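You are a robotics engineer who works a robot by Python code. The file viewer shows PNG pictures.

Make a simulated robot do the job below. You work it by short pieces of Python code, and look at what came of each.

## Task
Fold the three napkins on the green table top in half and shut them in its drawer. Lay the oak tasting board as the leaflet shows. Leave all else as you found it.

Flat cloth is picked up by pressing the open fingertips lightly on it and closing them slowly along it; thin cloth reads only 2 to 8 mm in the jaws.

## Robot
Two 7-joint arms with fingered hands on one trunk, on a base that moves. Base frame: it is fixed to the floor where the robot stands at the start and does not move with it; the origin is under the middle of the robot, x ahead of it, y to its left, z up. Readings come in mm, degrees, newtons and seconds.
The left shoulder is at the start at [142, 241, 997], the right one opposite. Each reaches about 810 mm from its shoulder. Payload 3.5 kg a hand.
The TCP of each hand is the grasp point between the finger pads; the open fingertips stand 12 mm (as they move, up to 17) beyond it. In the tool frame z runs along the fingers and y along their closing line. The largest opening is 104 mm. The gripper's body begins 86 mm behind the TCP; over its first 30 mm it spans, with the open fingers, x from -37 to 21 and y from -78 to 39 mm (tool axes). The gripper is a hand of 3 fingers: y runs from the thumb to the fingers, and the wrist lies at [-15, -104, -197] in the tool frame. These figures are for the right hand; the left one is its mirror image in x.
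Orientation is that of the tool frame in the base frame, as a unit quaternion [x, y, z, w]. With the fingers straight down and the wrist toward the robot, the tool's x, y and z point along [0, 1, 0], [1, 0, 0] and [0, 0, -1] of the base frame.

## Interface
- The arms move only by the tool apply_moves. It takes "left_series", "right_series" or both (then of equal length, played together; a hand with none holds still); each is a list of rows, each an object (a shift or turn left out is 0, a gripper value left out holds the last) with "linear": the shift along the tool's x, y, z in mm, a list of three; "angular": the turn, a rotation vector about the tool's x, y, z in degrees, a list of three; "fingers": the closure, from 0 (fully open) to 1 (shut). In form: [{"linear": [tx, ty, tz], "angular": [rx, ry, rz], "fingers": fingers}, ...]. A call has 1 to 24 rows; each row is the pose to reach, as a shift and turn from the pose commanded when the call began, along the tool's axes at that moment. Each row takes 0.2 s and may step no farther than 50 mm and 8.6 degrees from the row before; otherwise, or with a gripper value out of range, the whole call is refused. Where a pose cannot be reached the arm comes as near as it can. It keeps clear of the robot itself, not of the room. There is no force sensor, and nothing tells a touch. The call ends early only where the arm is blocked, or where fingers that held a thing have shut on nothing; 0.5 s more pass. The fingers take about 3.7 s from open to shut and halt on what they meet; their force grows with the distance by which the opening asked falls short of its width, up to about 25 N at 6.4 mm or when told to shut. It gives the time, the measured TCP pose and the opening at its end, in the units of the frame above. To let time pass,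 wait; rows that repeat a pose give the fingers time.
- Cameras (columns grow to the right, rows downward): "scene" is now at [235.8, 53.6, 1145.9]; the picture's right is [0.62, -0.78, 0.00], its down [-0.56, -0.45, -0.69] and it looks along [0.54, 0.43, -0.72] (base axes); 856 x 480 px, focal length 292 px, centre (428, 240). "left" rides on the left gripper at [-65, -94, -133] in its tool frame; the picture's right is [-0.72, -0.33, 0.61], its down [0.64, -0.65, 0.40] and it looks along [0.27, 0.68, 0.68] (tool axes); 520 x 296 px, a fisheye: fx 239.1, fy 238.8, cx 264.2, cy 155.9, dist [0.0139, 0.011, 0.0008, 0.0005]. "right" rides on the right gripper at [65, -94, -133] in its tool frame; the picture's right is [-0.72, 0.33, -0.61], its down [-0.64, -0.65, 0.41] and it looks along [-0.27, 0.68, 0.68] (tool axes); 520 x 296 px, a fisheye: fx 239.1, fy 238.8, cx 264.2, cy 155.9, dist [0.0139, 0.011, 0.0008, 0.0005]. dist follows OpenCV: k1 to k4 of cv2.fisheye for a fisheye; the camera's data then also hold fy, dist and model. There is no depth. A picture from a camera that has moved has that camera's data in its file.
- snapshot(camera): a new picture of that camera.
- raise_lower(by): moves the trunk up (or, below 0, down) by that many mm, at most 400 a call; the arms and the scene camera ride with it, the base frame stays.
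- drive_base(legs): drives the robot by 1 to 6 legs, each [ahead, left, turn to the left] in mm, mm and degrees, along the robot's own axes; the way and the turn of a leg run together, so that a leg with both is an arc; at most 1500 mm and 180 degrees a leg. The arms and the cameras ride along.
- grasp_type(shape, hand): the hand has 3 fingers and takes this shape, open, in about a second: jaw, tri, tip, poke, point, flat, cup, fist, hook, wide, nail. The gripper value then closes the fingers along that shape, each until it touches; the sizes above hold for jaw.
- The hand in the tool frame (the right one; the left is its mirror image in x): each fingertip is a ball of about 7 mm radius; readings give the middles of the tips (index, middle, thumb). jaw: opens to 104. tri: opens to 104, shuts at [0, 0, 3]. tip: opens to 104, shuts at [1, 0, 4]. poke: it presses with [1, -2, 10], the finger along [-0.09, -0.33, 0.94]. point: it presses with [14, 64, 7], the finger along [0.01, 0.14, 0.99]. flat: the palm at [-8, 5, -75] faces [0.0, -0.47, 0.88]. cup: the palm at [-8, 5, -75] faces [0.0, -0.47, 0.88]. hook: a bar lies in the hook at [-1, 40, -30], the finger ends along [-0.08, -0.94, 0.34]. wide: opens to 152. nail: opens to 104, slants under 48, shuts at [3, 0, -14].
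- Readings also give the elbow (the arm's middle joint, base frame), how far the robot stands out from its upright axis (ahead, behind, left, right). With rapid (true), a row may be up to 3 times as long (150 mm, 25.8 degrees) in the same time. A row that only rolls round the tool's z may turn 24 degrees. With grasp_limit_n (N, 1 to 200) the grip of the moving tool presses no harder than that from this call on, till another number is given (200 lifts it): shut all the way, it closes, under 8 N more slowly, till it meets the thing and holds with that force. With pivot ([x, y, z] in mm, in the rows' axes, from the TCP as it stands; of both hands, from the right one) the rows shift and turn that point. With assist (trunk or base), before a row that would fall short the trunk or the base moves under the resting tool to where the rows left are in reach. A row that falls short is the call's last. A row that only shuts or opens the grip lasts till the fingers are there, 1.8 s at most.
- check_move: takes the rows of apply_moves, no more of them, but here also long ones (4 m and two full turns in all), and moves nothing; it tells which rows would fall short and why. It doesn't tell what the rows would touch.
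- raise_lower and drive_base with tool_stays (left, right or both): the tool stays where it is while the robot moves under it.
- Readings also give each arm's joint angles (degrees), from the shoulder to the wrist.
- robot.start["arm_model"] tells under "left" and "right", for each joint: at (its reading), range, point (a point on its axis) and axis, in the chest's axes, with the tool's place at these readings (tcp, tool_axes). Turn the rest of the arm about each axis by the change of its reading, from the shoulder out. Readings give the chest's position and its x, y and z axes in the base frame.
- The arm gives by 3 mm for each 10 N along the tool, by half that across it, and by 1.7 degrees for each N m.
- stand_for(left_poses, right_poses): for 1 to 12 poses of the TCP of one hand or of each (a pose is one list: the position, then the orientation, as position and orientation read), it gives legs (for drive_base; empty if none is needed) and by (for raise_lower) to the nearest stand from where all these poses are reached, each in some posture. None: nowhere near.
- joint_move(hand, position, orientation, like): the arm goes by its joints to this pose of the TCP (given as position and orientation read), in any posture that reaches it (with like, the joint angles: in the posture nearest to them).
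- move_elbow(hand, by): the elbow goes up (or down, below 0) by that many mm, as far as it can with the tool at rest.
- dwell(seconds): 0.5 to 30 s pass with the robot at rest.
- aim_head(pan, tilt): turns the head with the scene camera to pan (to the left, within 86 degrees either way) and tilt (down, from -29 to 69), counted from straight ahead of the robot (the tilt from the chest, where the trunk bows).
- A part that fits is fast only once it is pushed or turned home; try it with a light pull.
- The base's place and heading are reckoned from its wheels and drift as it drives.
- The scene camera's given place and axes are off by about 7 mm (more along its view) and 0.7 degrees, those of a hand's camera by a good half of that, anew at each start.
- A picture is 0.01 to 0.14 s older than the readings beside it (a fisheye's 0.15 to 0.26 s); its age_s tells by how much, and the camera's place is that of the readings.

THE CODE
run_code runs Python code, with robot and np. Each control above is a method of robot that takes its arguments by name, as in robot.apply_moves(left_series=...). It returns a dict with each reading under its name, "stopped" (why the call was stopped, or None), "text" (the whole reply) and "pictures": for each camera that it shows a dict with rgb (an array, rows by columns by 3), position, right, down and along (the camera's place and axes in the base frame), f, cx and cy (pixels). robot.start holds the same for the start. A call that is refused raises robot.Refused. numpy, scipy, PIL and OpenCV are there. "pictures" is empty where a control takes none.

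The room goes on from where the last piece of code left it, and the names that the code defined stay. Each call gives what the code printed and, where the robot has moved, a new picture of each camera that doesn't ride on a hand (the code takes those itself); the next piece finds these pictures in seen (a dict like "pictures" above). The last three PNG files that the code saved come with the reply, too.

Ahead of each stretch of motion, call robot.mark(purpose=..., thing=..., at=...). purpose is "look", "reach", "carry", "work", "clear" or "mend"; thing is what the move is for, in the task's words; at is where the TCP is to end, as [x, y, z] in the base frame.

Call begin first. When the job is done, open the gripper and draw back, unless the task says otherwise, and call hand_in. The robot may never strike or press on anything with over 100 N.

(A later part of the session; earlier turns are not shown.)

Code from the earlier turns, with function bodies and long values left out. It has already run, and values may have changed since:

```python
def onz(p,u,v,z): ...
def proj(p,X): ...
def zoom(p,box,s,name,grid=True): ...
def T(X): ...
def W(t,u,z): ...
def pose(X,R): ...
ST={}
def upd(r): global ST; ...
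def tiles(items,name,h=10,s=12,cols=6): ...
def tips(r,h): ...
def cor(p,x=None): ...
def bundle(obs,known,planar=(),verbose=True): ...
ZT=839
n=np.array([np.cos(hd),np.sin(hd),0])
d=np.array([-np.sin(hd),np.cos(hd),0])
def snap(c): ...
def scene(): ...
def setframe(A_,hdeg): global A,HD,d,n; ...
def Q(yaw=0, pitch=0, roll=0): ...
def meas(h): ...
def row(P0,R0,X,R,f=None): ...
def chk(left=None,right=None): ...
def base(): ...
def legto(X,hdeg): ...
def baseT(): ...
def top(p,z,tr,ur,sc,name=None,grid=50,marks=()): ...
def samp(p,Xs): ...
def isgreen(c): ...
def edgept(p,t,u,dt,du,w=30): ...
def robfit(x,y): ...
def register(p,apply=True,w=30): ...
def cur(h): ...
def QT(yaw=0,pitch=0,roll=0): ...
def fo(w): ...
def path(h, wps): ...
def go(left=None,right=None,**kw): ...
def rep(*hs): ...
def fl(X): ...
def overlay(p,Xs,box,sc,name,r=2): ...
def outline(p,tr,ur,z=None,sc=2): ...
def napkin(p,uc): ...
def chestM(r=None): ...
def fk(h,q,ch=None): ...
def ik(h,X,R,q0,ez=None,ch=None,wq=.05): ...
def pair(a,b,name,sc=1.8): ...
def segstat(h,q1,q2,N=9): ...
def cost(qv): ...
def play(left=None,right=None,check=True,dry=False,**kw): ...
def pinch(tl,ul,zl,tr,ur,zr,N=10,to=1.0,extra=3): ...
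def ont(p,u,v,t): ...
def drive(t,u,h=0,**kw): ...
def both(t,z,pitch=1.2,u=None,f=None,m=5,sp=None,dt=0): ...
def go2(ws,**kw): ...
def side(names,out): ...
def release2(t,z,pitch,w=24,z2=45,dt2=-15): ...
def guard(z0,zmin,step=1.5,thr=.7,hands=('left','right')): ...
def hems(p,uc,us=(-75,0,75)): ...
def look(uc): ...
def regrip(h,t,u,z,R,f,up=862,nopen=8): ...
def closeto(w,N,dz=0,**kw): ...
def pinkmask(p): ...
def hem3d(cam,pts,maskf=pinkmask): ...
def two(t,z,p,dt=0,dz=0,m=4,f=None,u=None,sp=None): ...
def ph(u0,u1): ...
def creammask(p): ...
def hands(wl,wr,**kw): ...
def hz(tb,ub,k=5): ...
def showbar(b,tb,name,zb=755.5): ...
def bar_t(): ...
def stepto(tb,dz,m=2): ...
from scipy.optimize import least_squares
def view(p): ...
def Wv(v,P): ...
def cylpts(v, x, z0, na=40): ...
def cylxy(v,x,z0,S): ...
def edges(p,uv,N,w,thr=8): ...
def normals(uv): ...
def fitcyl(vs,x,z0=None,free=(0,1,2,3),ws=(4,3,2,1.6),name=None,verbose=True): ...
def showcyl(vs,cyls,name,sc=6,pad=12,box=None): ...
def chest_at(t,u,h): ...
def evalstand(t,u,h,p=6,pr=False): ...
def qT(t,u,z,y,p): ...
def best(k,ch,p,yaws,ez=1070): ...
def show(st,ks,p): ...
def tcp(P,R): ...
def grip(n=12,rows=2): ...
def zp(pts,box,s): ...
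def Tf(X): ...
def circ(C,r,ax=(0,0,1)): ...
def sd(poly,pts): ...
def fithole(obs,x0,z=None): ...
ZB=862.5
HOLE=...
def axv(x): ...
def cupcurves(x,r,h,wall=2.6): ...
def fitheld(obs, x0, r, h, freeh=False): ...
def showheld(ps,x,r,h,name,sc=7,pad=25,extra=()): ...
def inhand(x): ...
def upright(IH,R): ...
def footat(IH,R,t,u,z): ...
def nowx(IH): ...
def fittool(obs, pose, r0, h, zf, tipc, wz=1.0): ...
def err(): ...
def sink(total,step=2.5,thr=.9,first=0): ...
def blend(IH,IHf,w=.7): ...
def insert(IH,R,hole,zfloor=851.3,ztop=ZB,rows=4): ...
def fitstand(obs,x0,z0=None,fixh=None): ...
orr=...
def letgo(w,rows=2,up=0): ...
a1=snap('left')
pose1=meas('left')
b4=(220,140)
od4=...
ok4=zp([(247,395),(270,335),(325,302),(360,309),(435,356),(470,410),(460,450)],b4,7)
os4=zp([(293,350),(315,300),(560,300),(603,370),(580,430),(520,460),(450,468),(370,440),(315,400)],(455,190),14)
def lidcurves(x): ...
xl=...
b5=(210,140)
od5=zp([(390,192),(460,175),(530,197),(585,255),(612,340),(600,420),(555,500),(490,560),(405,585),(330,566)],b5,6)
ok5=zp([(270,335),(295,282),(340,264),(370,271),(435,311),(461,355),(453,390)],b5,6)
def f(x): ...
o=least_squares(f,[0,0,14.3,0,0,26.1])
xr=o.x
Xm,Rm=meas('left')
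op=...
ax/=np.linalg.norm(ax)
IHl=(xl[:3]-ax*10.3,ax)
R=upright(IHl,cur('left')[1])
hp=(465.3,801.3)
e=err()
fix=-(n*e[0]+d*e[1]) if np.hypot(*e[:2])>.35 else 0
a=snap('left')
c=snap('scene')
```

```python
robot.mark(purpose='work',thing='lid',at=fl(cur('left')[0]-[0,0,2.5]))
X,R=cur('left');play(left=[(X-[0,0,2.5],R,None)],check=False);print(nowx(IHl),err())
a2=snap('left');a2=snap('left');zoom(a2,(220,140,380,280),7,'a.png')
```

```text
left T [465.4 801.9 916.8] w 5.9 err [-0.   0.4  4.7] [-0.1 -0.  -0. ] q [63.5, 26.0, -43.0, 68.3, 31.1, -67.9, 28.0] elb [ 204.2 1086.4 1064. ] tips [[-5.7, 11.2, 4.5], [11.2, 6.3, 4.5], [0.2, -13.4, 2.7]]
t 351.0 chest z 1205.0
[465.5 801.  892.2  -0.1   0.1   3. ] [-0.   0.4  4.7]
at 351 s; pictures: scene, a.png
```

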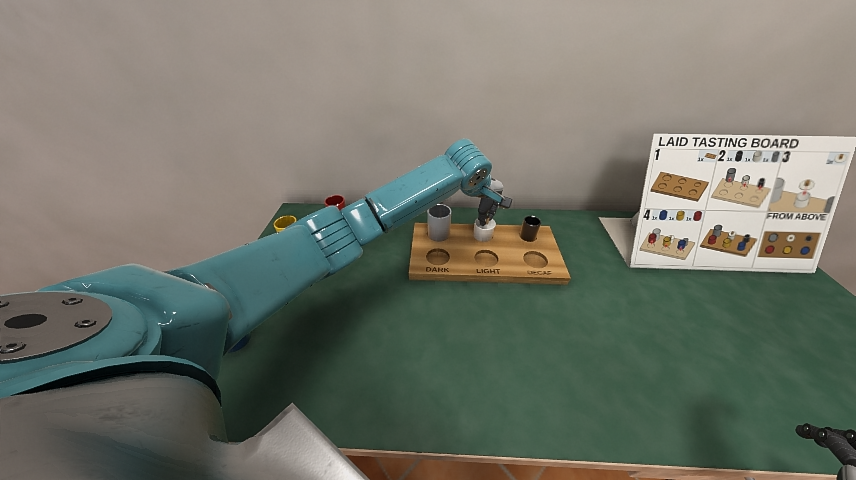

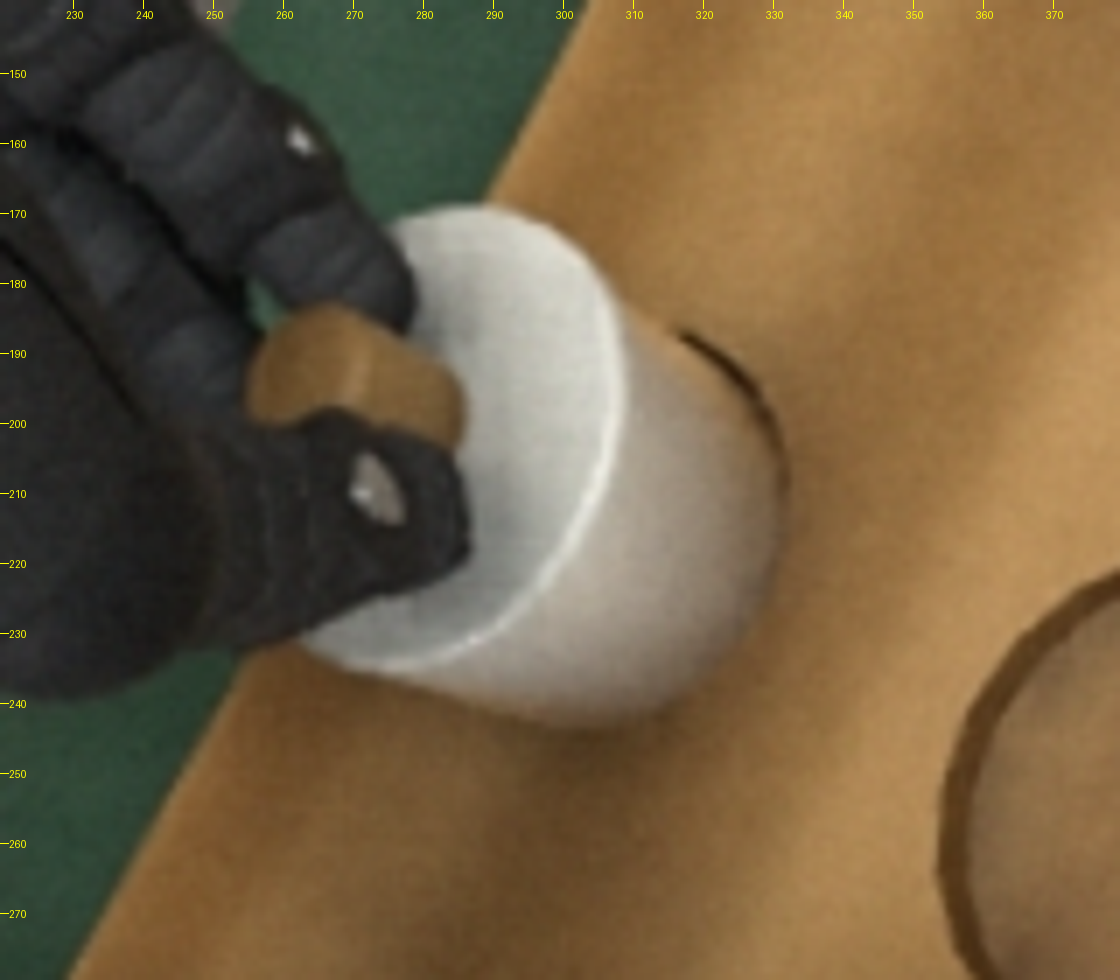

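```python
robot.mark(purpose='clear',thing='lid',at=fl(cur('left')[0]+[0,0,45]))
X,R=cur('left');X=X+[0,0,4.3]
play(left=[(X,R,None)],check=False)
letgo(34)
robot.mark(purpose='reach',thing='red cup',at=fl(W(557,1209,878)))
go(left=[(X+[0,0,38],R,None,3),(W(462,850,978),QT(-29,1),fo(48),3),(W(505,1080,975),QT(-26,2),fo(68),6),(W(545,1207,942),QT(-25,2.5),fo(74),5)])
a=snap('left');a=snap('left');c=snap('scene');zoom(a,(240,140,400,290),7,'a.png');zoom(c,(415,195,560,260),9,'c.png')
```

```text
left T [465.3 802.8 916.9] w 5.9 err [-0.1  1.3  0.5] [ 0.1  0.1 -0. ] q [63.6, 26.1, -43.0, 68.5, 31.1, -68.4, 28.0] elb [ 204.6 1087.4 1064. ] tips [[-5.7, 11.2, 4.5], [11.2, 6.3, 4.5], [0.2, -13.4, 2.7]]
t 351.6 chest z 1204.9
left T [465.3 802.4 916.9] w 34.4 err [-0.2  0.9  0.5] [ 0.1  0.1 -0. ] q [63.6, 26.0, -43.0, 68.5, 31.1, -68.3, 28.0] elb [ 204.6 1087.4 1064. ] tips [[-5.8, 24.7, 3.9], [10.8, 23.4, 3.9], [-0.1, -27.8, 3.3]]
t 353.0 chest z 1205.0
left T [ 544.3 1208.4  942.3] w 73.4 err [-0.7  1.4  0.3] [ 0.2 -0.2  0. ] q [46.5, 64.3, -17.8, 56.4, 72.0, -60.1, -18.5] elb [ 170.4 1288.8 1112. ] tips [[-5.6, 43.8, 4.6], [11.4, 43.8, 4.7], [-0.4, -44.1, 2.9]]
t 356.8 chest z 1204.6
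at 357 s; pictures: scene, a.png, c.png
```

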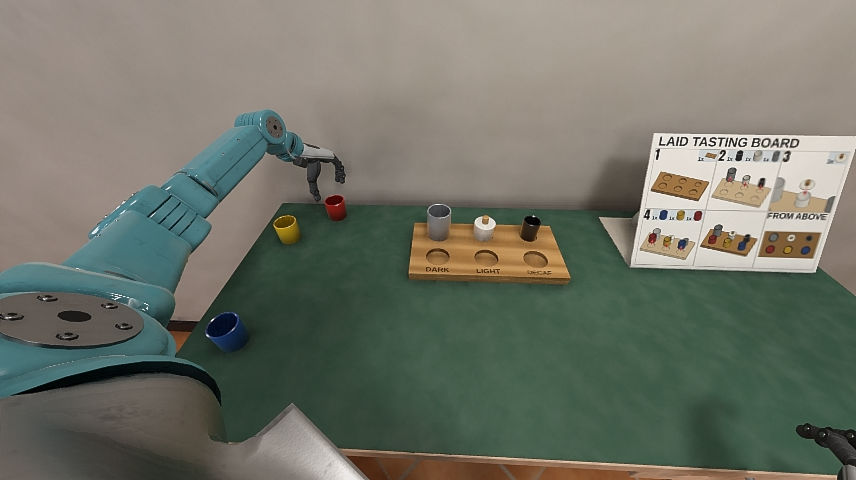

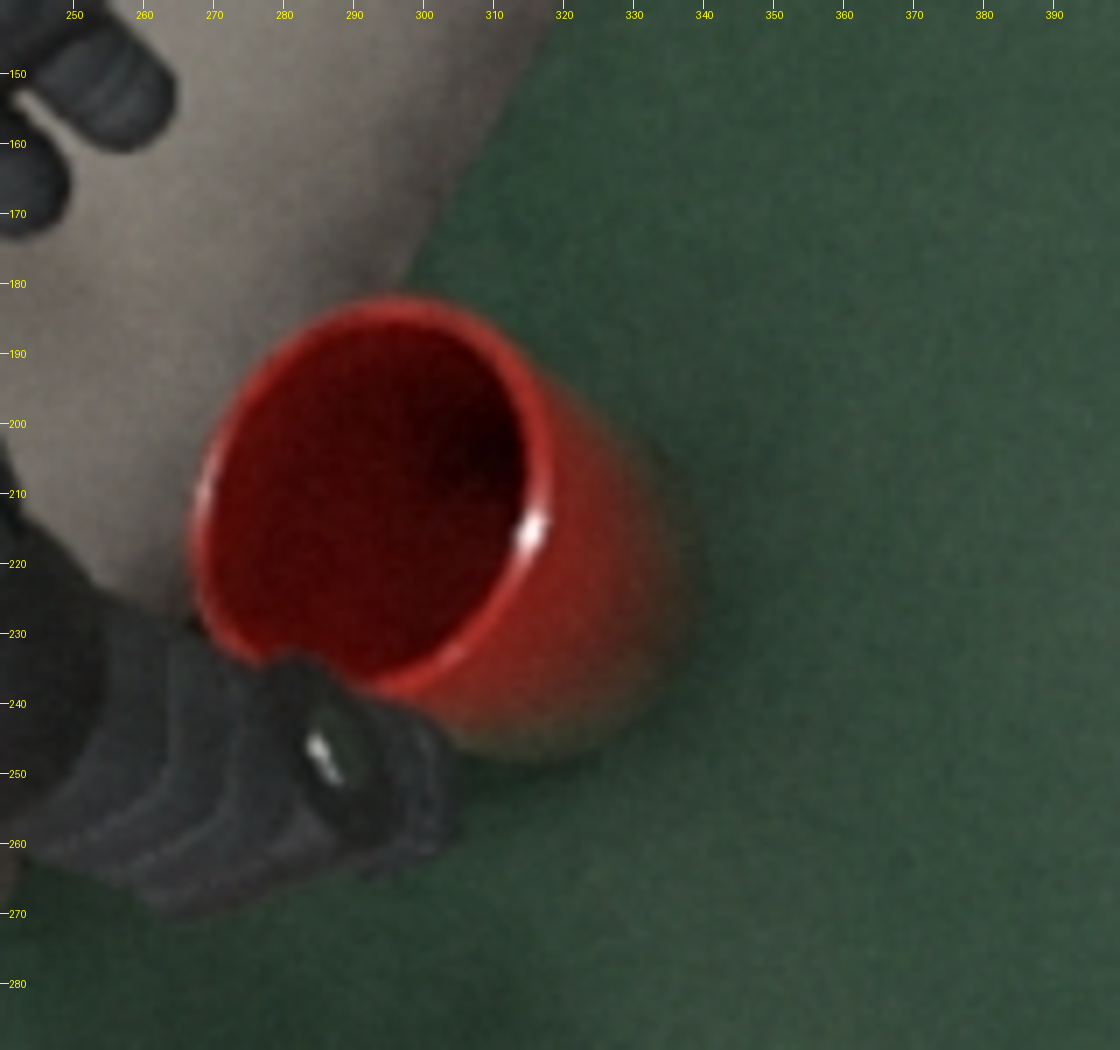

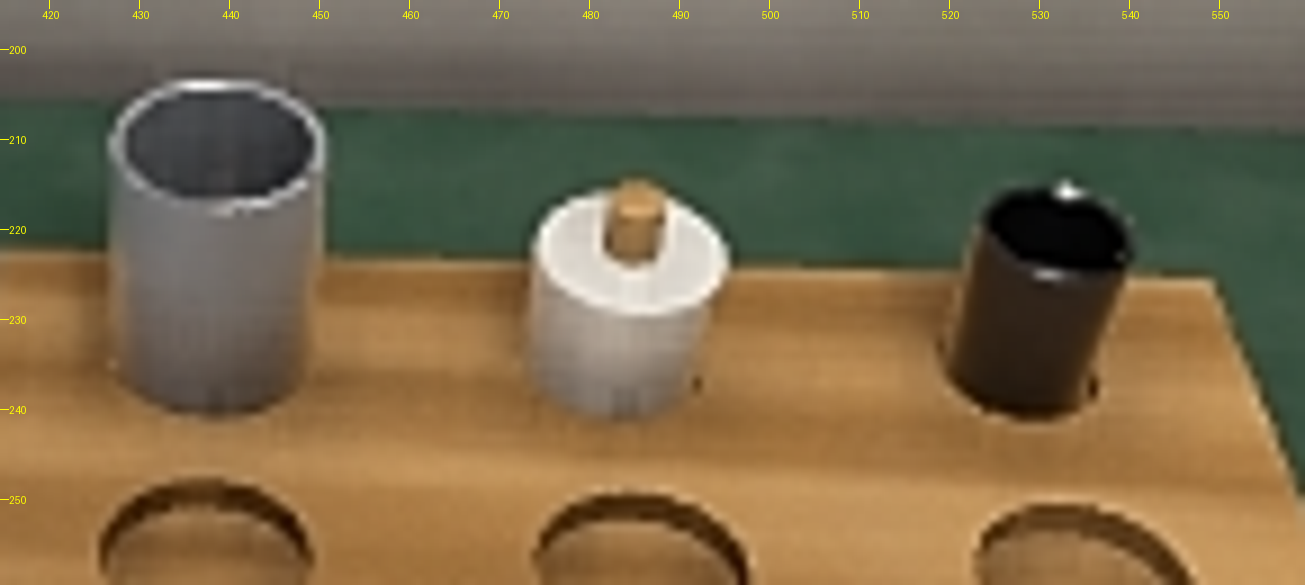

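```python
b6=(240,140)
o_r=[(a,'rim',zp([(400,295),(470,310),(525,365),(552,450),(545,545),(500,625),(440,683),(390,697),(230,660),(195,600),(189,530),(210,440),(265,358),(330,310)],b6,7)),
(a,'inner',zp([(400,320),(470,345),(515,405),(527,480),(505,560),(450,640),(380,680),(240,635),(210,550),(230,450),(290,360)],b6,7))]
for h in(51,53,55): xr=fitstand(o_r,[557,1209,27,h],fixh=h)
xr=fitstand(o_r+orr,[557,1209,27,53])
```

```text
[ 557.9 1211.8   28.    51.     3.6] res 0.32
[ 556.4 1211.6   27.6   53.     3.6] res 0.32
[ 554.9 1211.4   27.3   55.     3.5] res 0.32
[ 556.7 1211.2   27.4   52.7    3.3] res 0.72
at 357 s; pictures: none, as the robot has not moved
```

```python
G=np.array([.5,-1,3.5])
R=QT(-25,2.5);P=W(556.3,1211,875)
robot.mark(purpose='reach',thing='red cup',at=fl(tcp(P,R)))
go(left=[(tcp(P+[0,0,40],R),R,None,2),(tcp(P,R),R,None,4)])
assert np.linalg.norm(err())<2.2
grip(12,1)
zf=meas('left')[0][2]-ZT;tp=np.array(ST['left_fingertips']);print(zf,tp)
assert 40<ST['left_gripper_width']<58
robot.mark(purpose='carry',thing='red cup',at=fl(W(*HOLE['red'],891)))
X,_=cur('left')
go(left=[(X+[0,0,20],R,None,2),(W(530,1185,935),QT(-29,2.5),None,3),(W(400,1030,945),QT(-50,2.5),None,6),(W(372,924,935),QT(-62,2.5),None,4)])
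a=snap('left');a=snap('left');c=snap('scene');zoom(a,(180,100,440,296),5.5,'a.png')
```

```text
left T [ 556.3 1210.7  879.1] w 73.4 err [-0.6  0.6  0.6] [ 0.2 -0.1  0. ] q [49.0, 56.9, -18.3, 42.4, 71.6, -54.0, -29.3] elb [ 182.4 1257.7 1091. ] tips [[-5.6, 43.8, 4.6], [11.4, 43.8, 4.7], [-0.4, -44.1, 2.9]]
t 358.3 chest z 1204.6
left T [ 556.1 1211.   879.5] w 43.7 err [-0.7  0.8  1. ] [ 0.2 -0.1  0. ] q [49.0, 57.0, -18.3, 42.5, 71.6, -54.0, -29.2] elb [ 182.4 1257.7 1092. ] tips [[-6.8, 28.8, 4.1], [10.9, 25.3, 4.1], [-0.1, -33.3, 3.2]]
t 360.3 chest z 1204.6
40.5 [[ -6.8  28.8   4.1]
 [ 10.9  25.3   4.1]
 [ -0.1 -33.3   3.2]]
left T [371.4 924.3 935.7] w 43.4 err [-0.6  0.3  0.7] [ 0.1 -0.1 -0.1] q [42.6, 53.9, -28.6, 101.6, 65.2, -67.1, -2.8] elb [ 171.  1250.1 1062. ] tips [[-6.8, 28.8, 4.1], [10.9, 25.3, 4.1], [0.6, -33.2, 3.0]]
t 363.8 chest z 1204.4
at 364 s; pictures: scene, a.png
```

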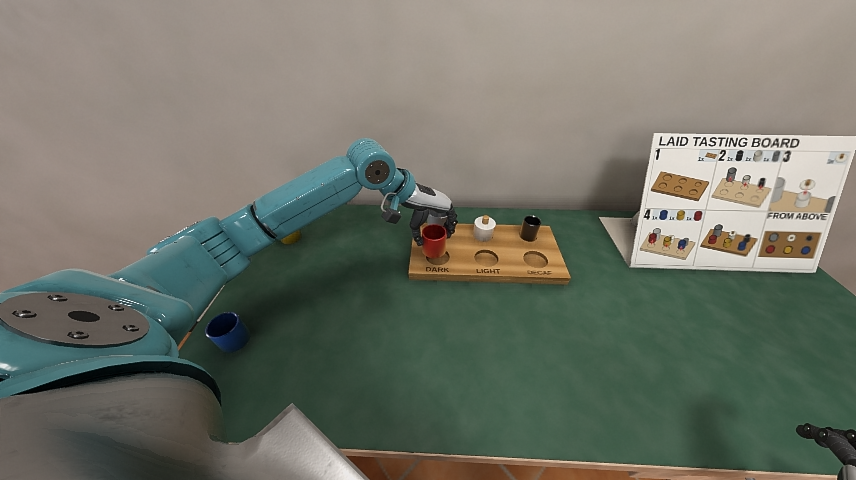

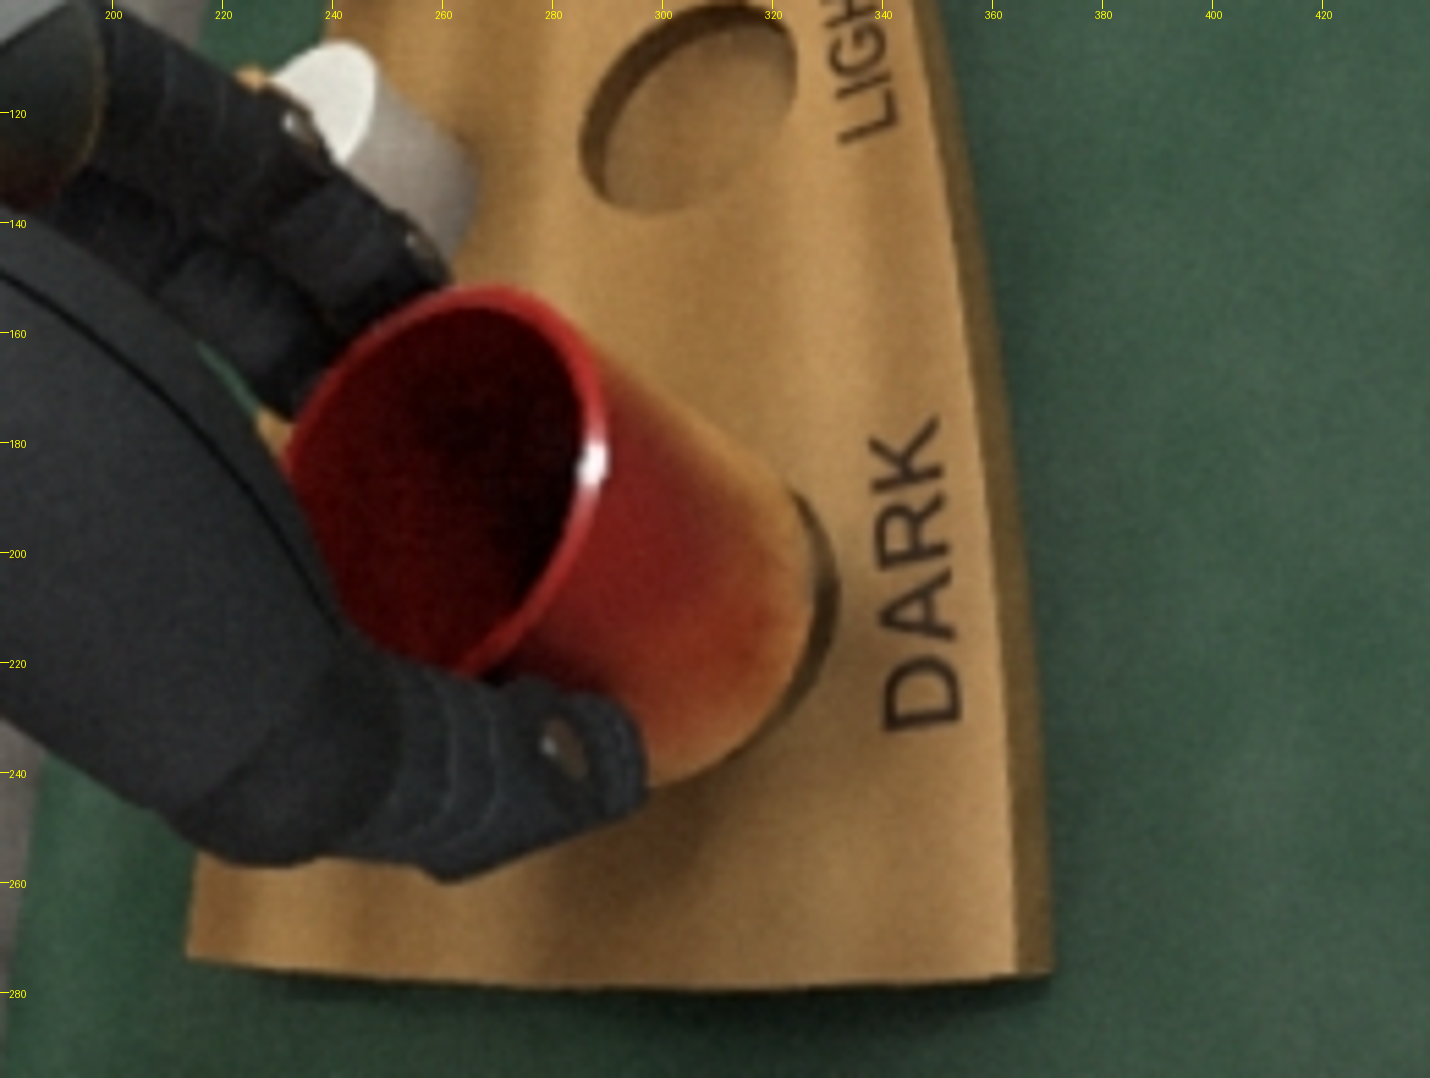

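```python
bh=(180,100)
obs=[(a,'sil',zp([(610,358),(680,405),(750,450),(790,492),(810,550),(814,605),(800,665),(770,718),(725,758),(660,787)],bh,5.5)),
(a,'rim',zp([(285,455),(320,385),(380,322),(440,292),(495,283),(550,305),(590,355),(608,425),(600,505),(570,575),(520,645)],bh,5.5)),
(a,'inner',zp([(345,390),(410,330),(485,307),(540,330),(575,385),(582,450),(562,530),(522,605),(465,655)],bh,5.5))]
def tipc():
    p=np.array(ST['left_fingertips'])[:,:2];M=2*(p[1:]-p[0]);return np.linalg.solve(M,(p[1:]**2).sum(1)-(p[0]**2).sum())
tc=tipc();print(tc);tc=np.array([tc[0]*.3,tc[1]])
IH,xx=fittool(obs,meas('left'),27.2,53,zf-.4,tc,1)
IHf,xf=fittool(obs,meas('left'),27.2,53,zf-.4,tc,.01)
def holexy(p,q,h0,r):
    o=least_squares(lambda x:sd(proj(p,circ(W(x[0],x[1],ZB),r)),q),h0);return np.round(o.x,1),round(float(np.std(o.fun)),2)
print('red',HOLE['red'],holexy(a,zp([(793,485),(822,525),(839,585),(830,650),(795,712),(740,757)],bh,5.5),HOLE['red'],28.3))
print('yellow',HOLE['yellow'],holexy(a,zp([(735,2),(785,25),(798,65),(780,125),(650,214),(600,200),(578,150),(600,85),(660,25)],bh,5.5),HOLE['yellow'],28.3))
print('corners',T(onz(a,*zp((1016,974),bh,5.5),ZB)),T(onz(a,*zp((186,956),bh,5.5),ZB)),T(onz(a,*zp((1054,972),bh,5.5),ZT)))
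```

```text
[-3.7 -2.3]
foot [-2.1 -2.9 39.9] tilt [-0.   2.5] r,wall,h [27.2  3.5 53.6] res 0.45 centre [-2.1 -1.3  3.3]
foot [-2.5 -3.7 38.1] tilt [0.1 2.7] r,wall,h [27.1  3.5 52.5] res 0.44 centre [-2.5 -2.1  3.3]
red (381.9, 915.4) (array([380.8, 914.3]), 0.18)
yellow (383.3, 801.0) (array([381.8, 800.2]), 0.22)
corners [325.1 978.7 862.5] [504.1 980.  862.5] [325.4 978.3 839. ]
at 364 s; pictures: none, as the robot has not moved
```

```python
IHb=blend(IH,IHf,.65);hp=(381.1,914.6)
ok=insert(IHb,cur('left')[1],hp,rows=2)
a=snap('left');a=snap('left');c=snap('scene')
showheld([a,c],nowx(IHb),xx[5],xx[7],'f.png',sc=7,pad=18,extra=[circ(W(*hp,ZB),28.3)])
```

```text
left T [383.8 915.2 905.4] w 43.4 err [-0.   0.9  0.4] [ 0.1  0.2 -0.1] q [42.1, 50.7, -30.4, 96.2, 62.9, -63.5, -6.1] elb [ 170.6 1237.5 1050. ] tips [[-6.8, 28.8, 4.1], [10.9, 25.3, 4.1], [1.0, -34.2, 3.2]]
t 364.9 chest z 1204.4
left T [384.  914.2 899.5] w 43.4 err [0.1 0.8 0.5] [ 0.1  0.1 -0.1] q [41.7, 50.3, -30.7, 95.6, 62.5, -62.8, -6.5] elb [ 169.9 1235.6 1047. ] tips [[-6.8, 28.8, 4.1], [10.9, 25.3, 4.1], [-0.5, -34.1, 3.4]]
t 365.8 chest z 1204.4
left T [385.6 915.2 894.9] w 44.3 err [1.7 1.8 4.8] [-0.2  0.3 -0.2] q [41.1, 50.1, -30.6, 95.2, 62.2, -61.8, -6.9] elb [ 168.1 1236.3 1046. ] tips [[-6.5, 27.2, 3.7], [10.9, 25.3, 4.1], [-1.4, -34.6, 3.0]]
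t 366.5 chest z 1204.6
foot [383.1 915.4 854.9  -0.4   0.    3. ] err [1.7 1.8 4.8]
at 367 s; pictures: scene, f.png
```

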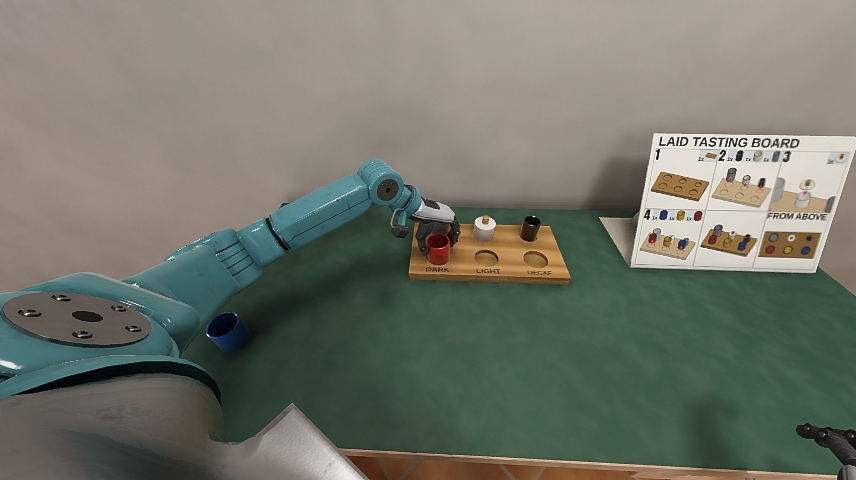

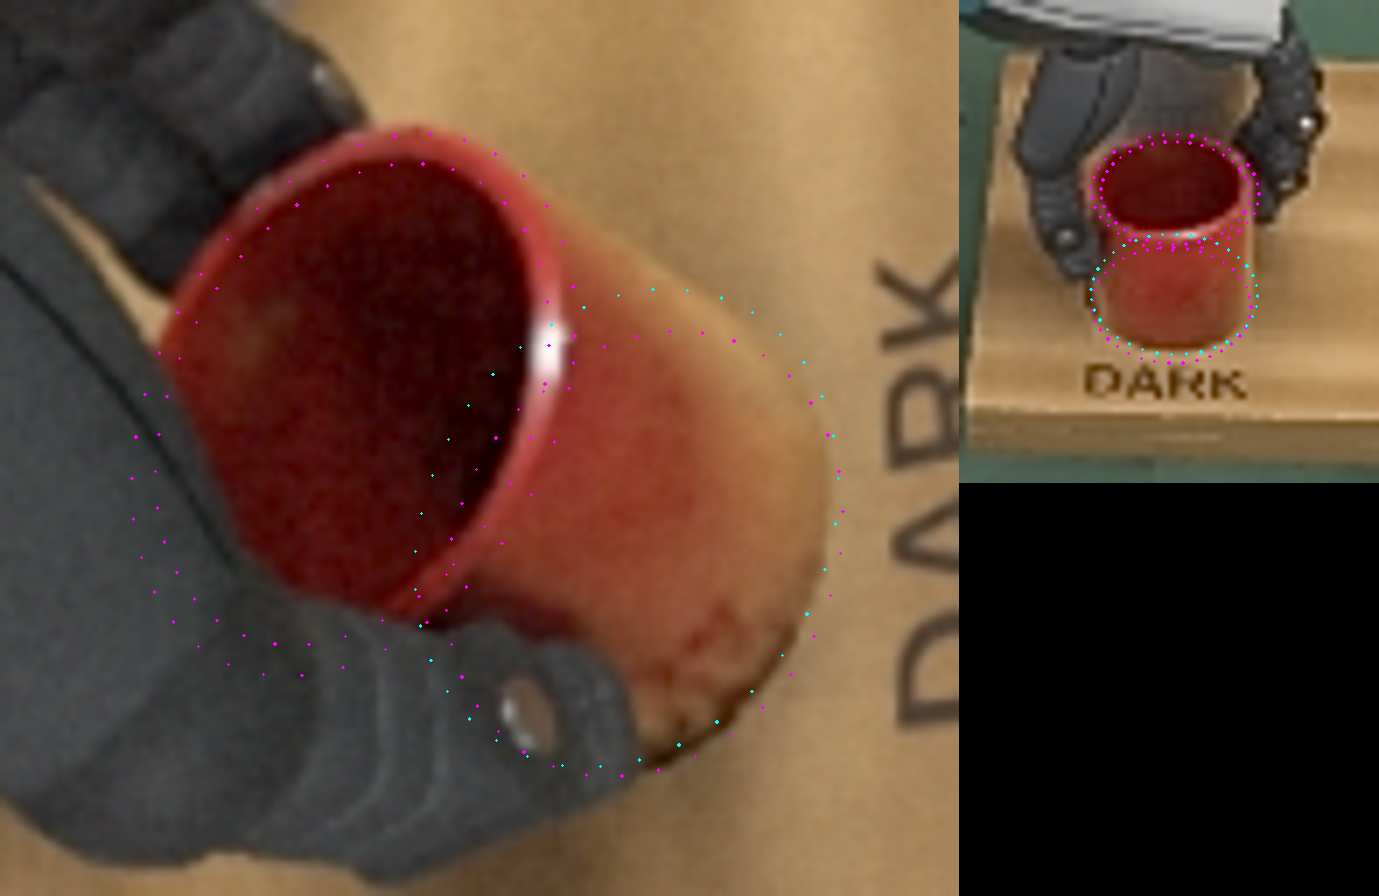

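```python
robot.mark(purpose='mend',thing='red cup',at=fl(cur('left')[0]+n*2+d*2))
X,R=cur('left');play(left=[(X+n*2.0+d*1.8+[0,0,.5],R,None)]*2,check=False);print(nowx(IHb),err())
a=snap('left');a=snap('left');c=snap('scene')
showheld([a,c],nowx(IHb),xx[5],xx[7],'f.png',sc=7,pad=18,extra=[circ(W(*hp,ZB),28.3)])
```

```text
left T [387.  916.  893.3] w 44.3 err [1.1 0.7 2.7] [-0.2  0.2 -0.1] q [41.1, 50.2, -30.6, 94.7, 62.6, -61.7, -7.4] elb [ 168.1 1236.3 1045. ] tips [[-6.5, 27.2, 3.7], [10.9, 25.3, 4.1], [0.4, -34.0, 3.1]]
t 367.0 chest z 1204.4
[384.4 916.2 853.3  -0.3   0.    3. ] [1.1 0.7 2.7]
at 367 s; pictures: scene, f.png
```

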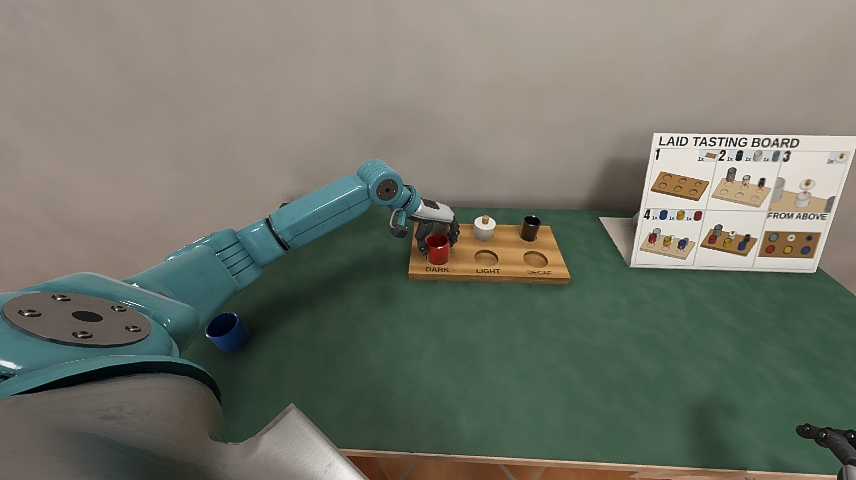

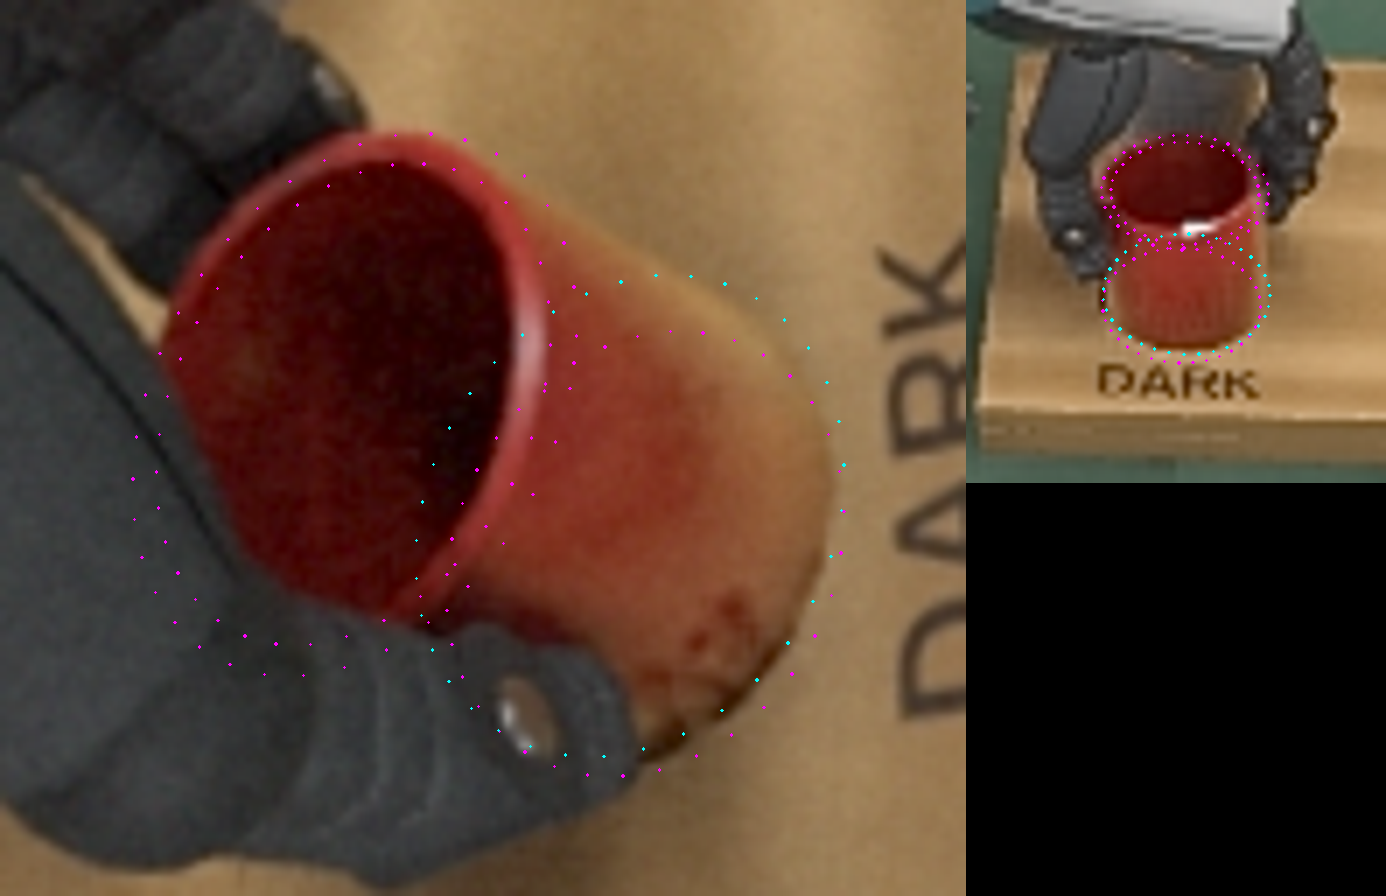

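```python
zoom(a,(220,135,350,255),9,'a.png');zoom(c,(415,222,465,280),16,'c.png')
```

```text
at 367 s; pictures: a.png, c.png
```

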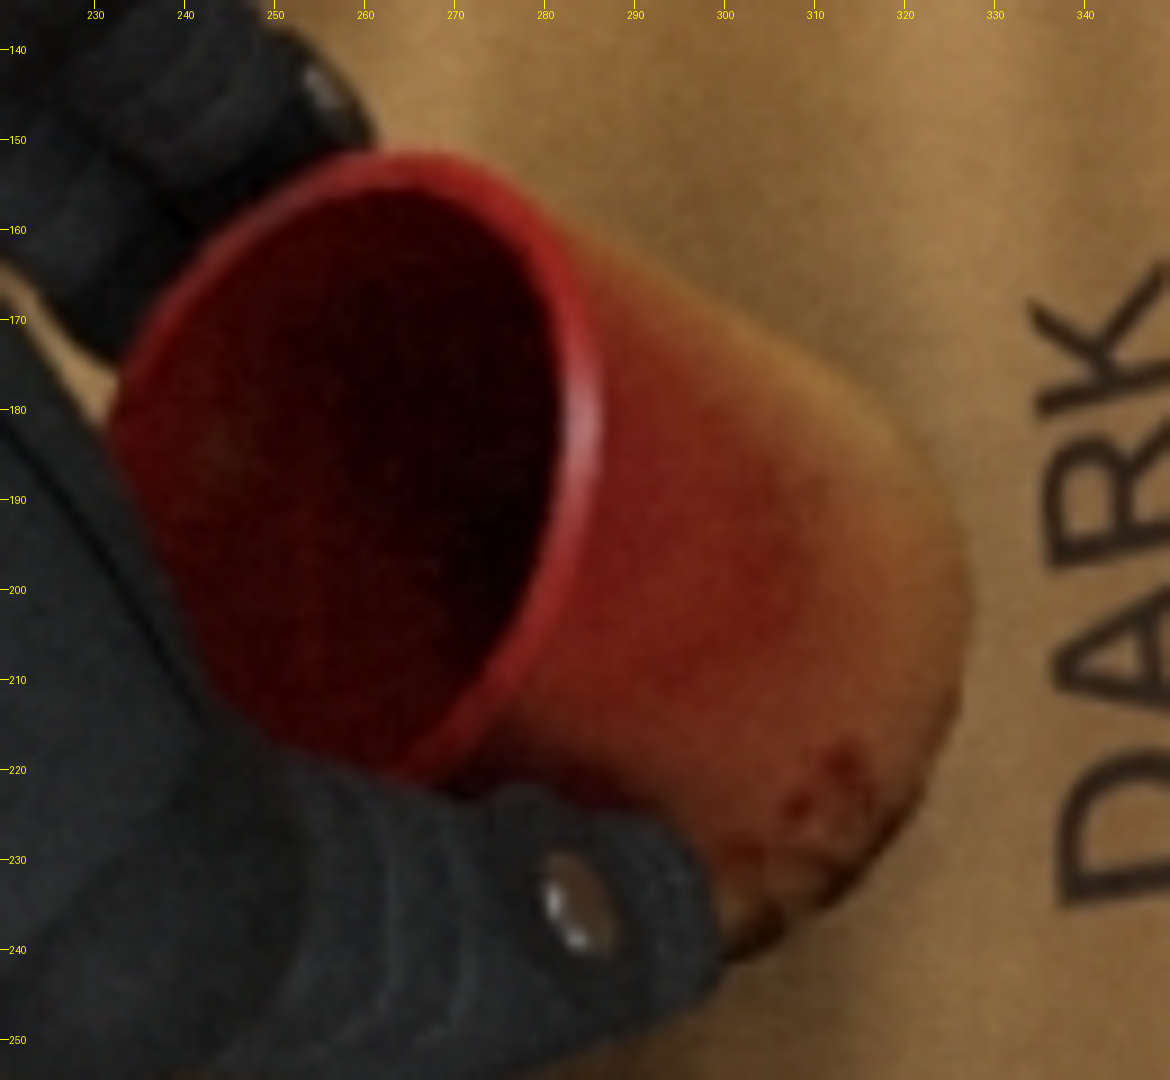

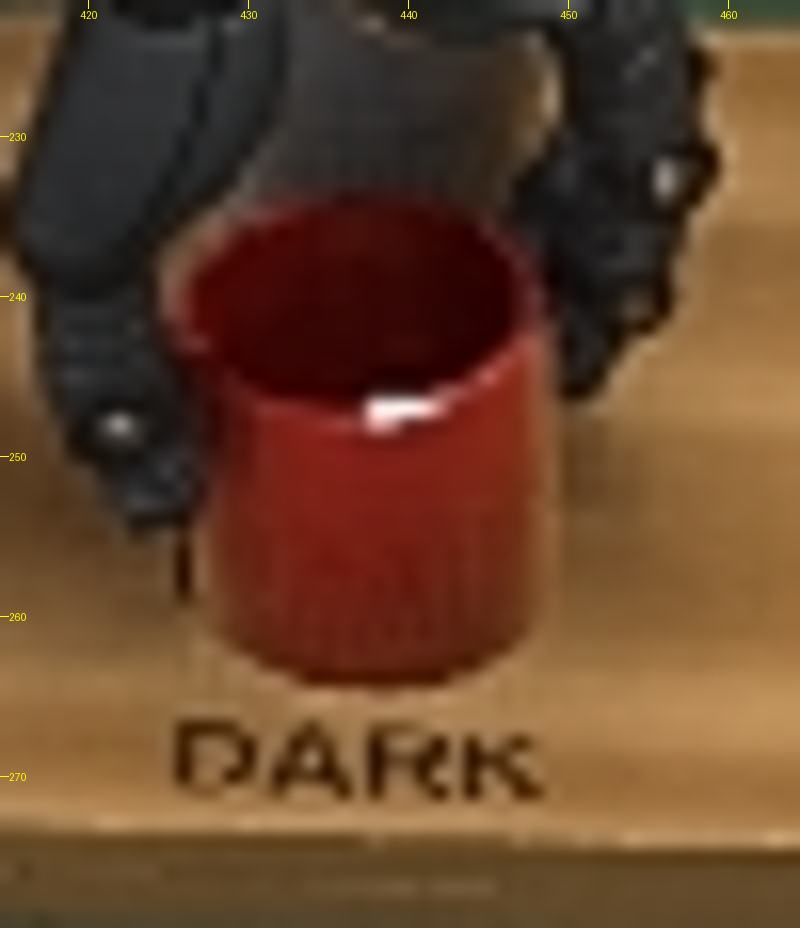

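```python
robot.mark(purpose='mend',thing='red cup',at=fl(W(385.5,916.5,904)))
X,R=cur('left');go(left=[(W(385.5,916,904),R,None,3)],check=False)
a=snap('left');a=snap('left');c=snap('scene')
zoom(a,(220,135,350,255),9,'a.png');zoom(c,(415,218,465,276),16,'c.png')
```

```text
left T [385.3 917.2 904.4] w 43.9 err [-0.2  1.2  0.4] [ 0.1  0.2 -0.1] q [42.0, 50.8, -30.3, 95.9, 63.1, -63.3, -6.6] elb [ 170.6 1237.5 1050. ] tips [[-6.1, 28.5, 3.8], [10.9, 25.3, 4.1], [0.4, -34.0, 3.1]]
t 368.0 chest z 1204.4
at 368 s; pictures: scene, a.png, c.png
```

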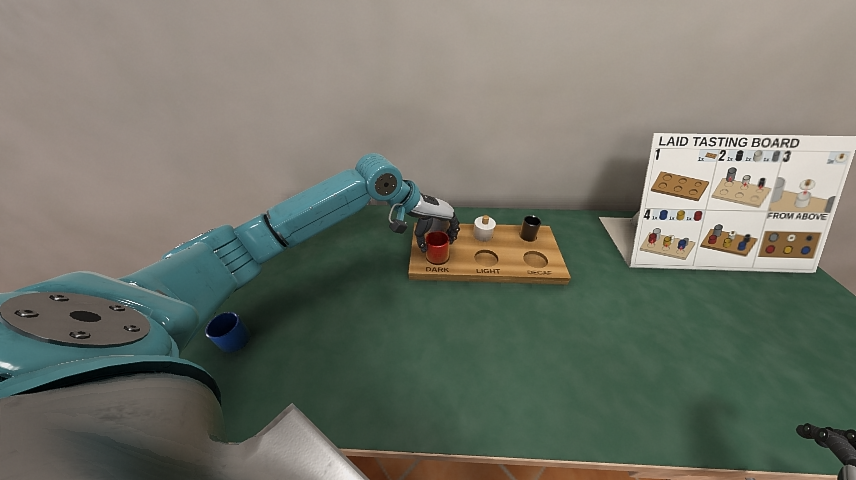

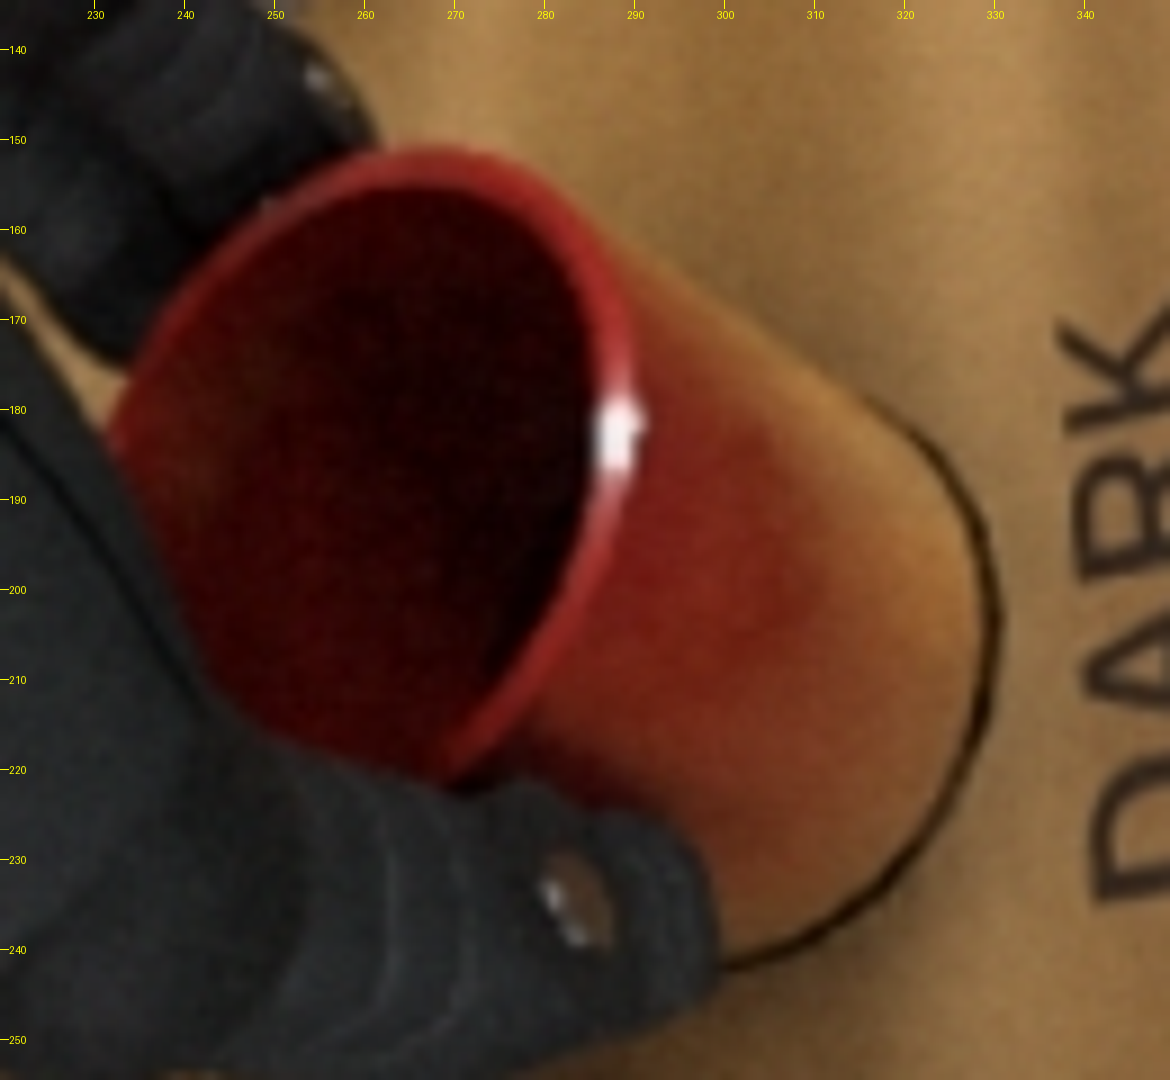

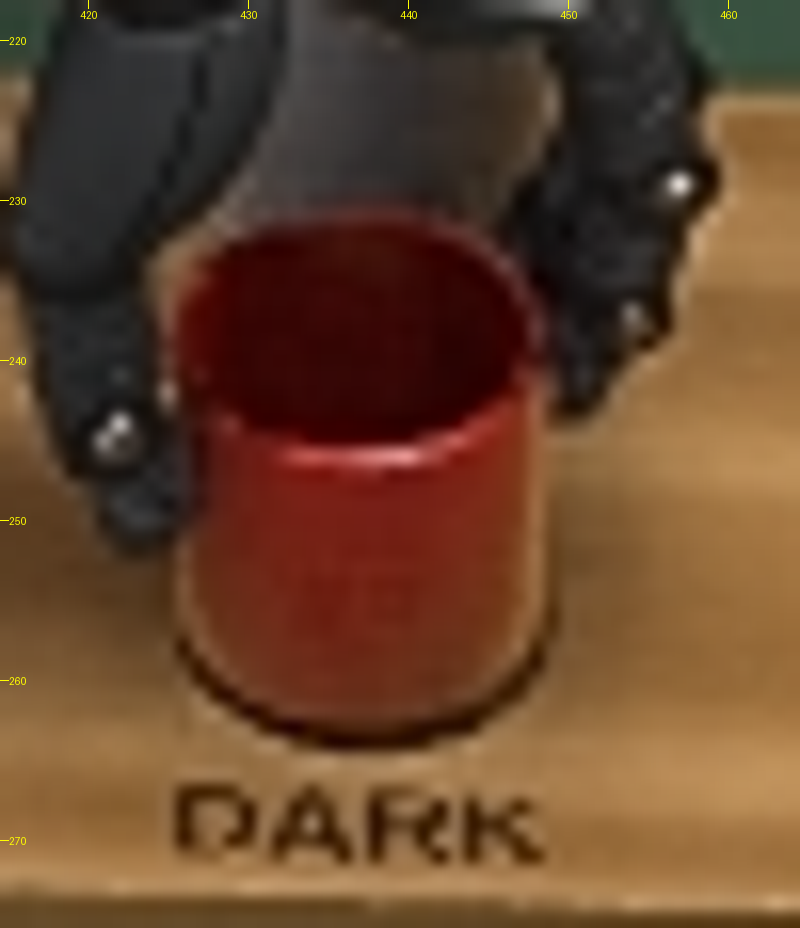

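```python
robot.mark(purpose='carry',thing='red cup',at=fl(W(385.8,916,891)))
X,R=cur('left');X=X+n*.3
go(left=[(X-[0,0,8],R,None,2)],check=False);print(nowx(IHb),err())
if err()[2]<1.2:
    go(left=[(X-[0,0,14],R,None,2)],check=False);print(nowx(IHb),err())
a=snap('left');a=snap('left');c=snap('scene')
showheld([a,c],nowx(IHb),xx[5],xx[7],'f.png',sc=7,pad=18,extra=[circ(W(*hp,ZB),28.3)])
```

```text
left T [385.4 917.1 896.6] w 43.9 err [-0.4  1.1  0.6] [0.1 0.2 0. ] q [41.3, 50.5, -30.5, 95.2, 62.9, -62.3, -7.1] elb [ 168.4 1237.3 1047. ] tips [[-6.1, 28.5, 3.8], [10.9, 25.3, 4.1], [0.4, -34.0, 3.1]]
t 368.9 chest z 1204.4
[382.7 917.5 856.6  -0.2  -0.2   3. ] [-0.4  1.1  0.6]
left T [385.5 916.9 891.3] w 43.9 err [-0.3  0.9  1.3] [0.1 0.2 0. ] q [40.9, 50.2, -30.6, 94.8, 62.6, -61.7, -7.5] elb [ 167.1 1236.7 1045. ] tips [[-6.1, 28.5, 3.8], [10.9, 25.3, 4.1], [0.4, -34.0, 3.1]]
t 369.5 chest z 1204.5
[382.8 917.2 851.3  -0.2  -0.2   3. ] [-0.3  0.9  1.3]
at 370 s; pictures: scene, f.png
```

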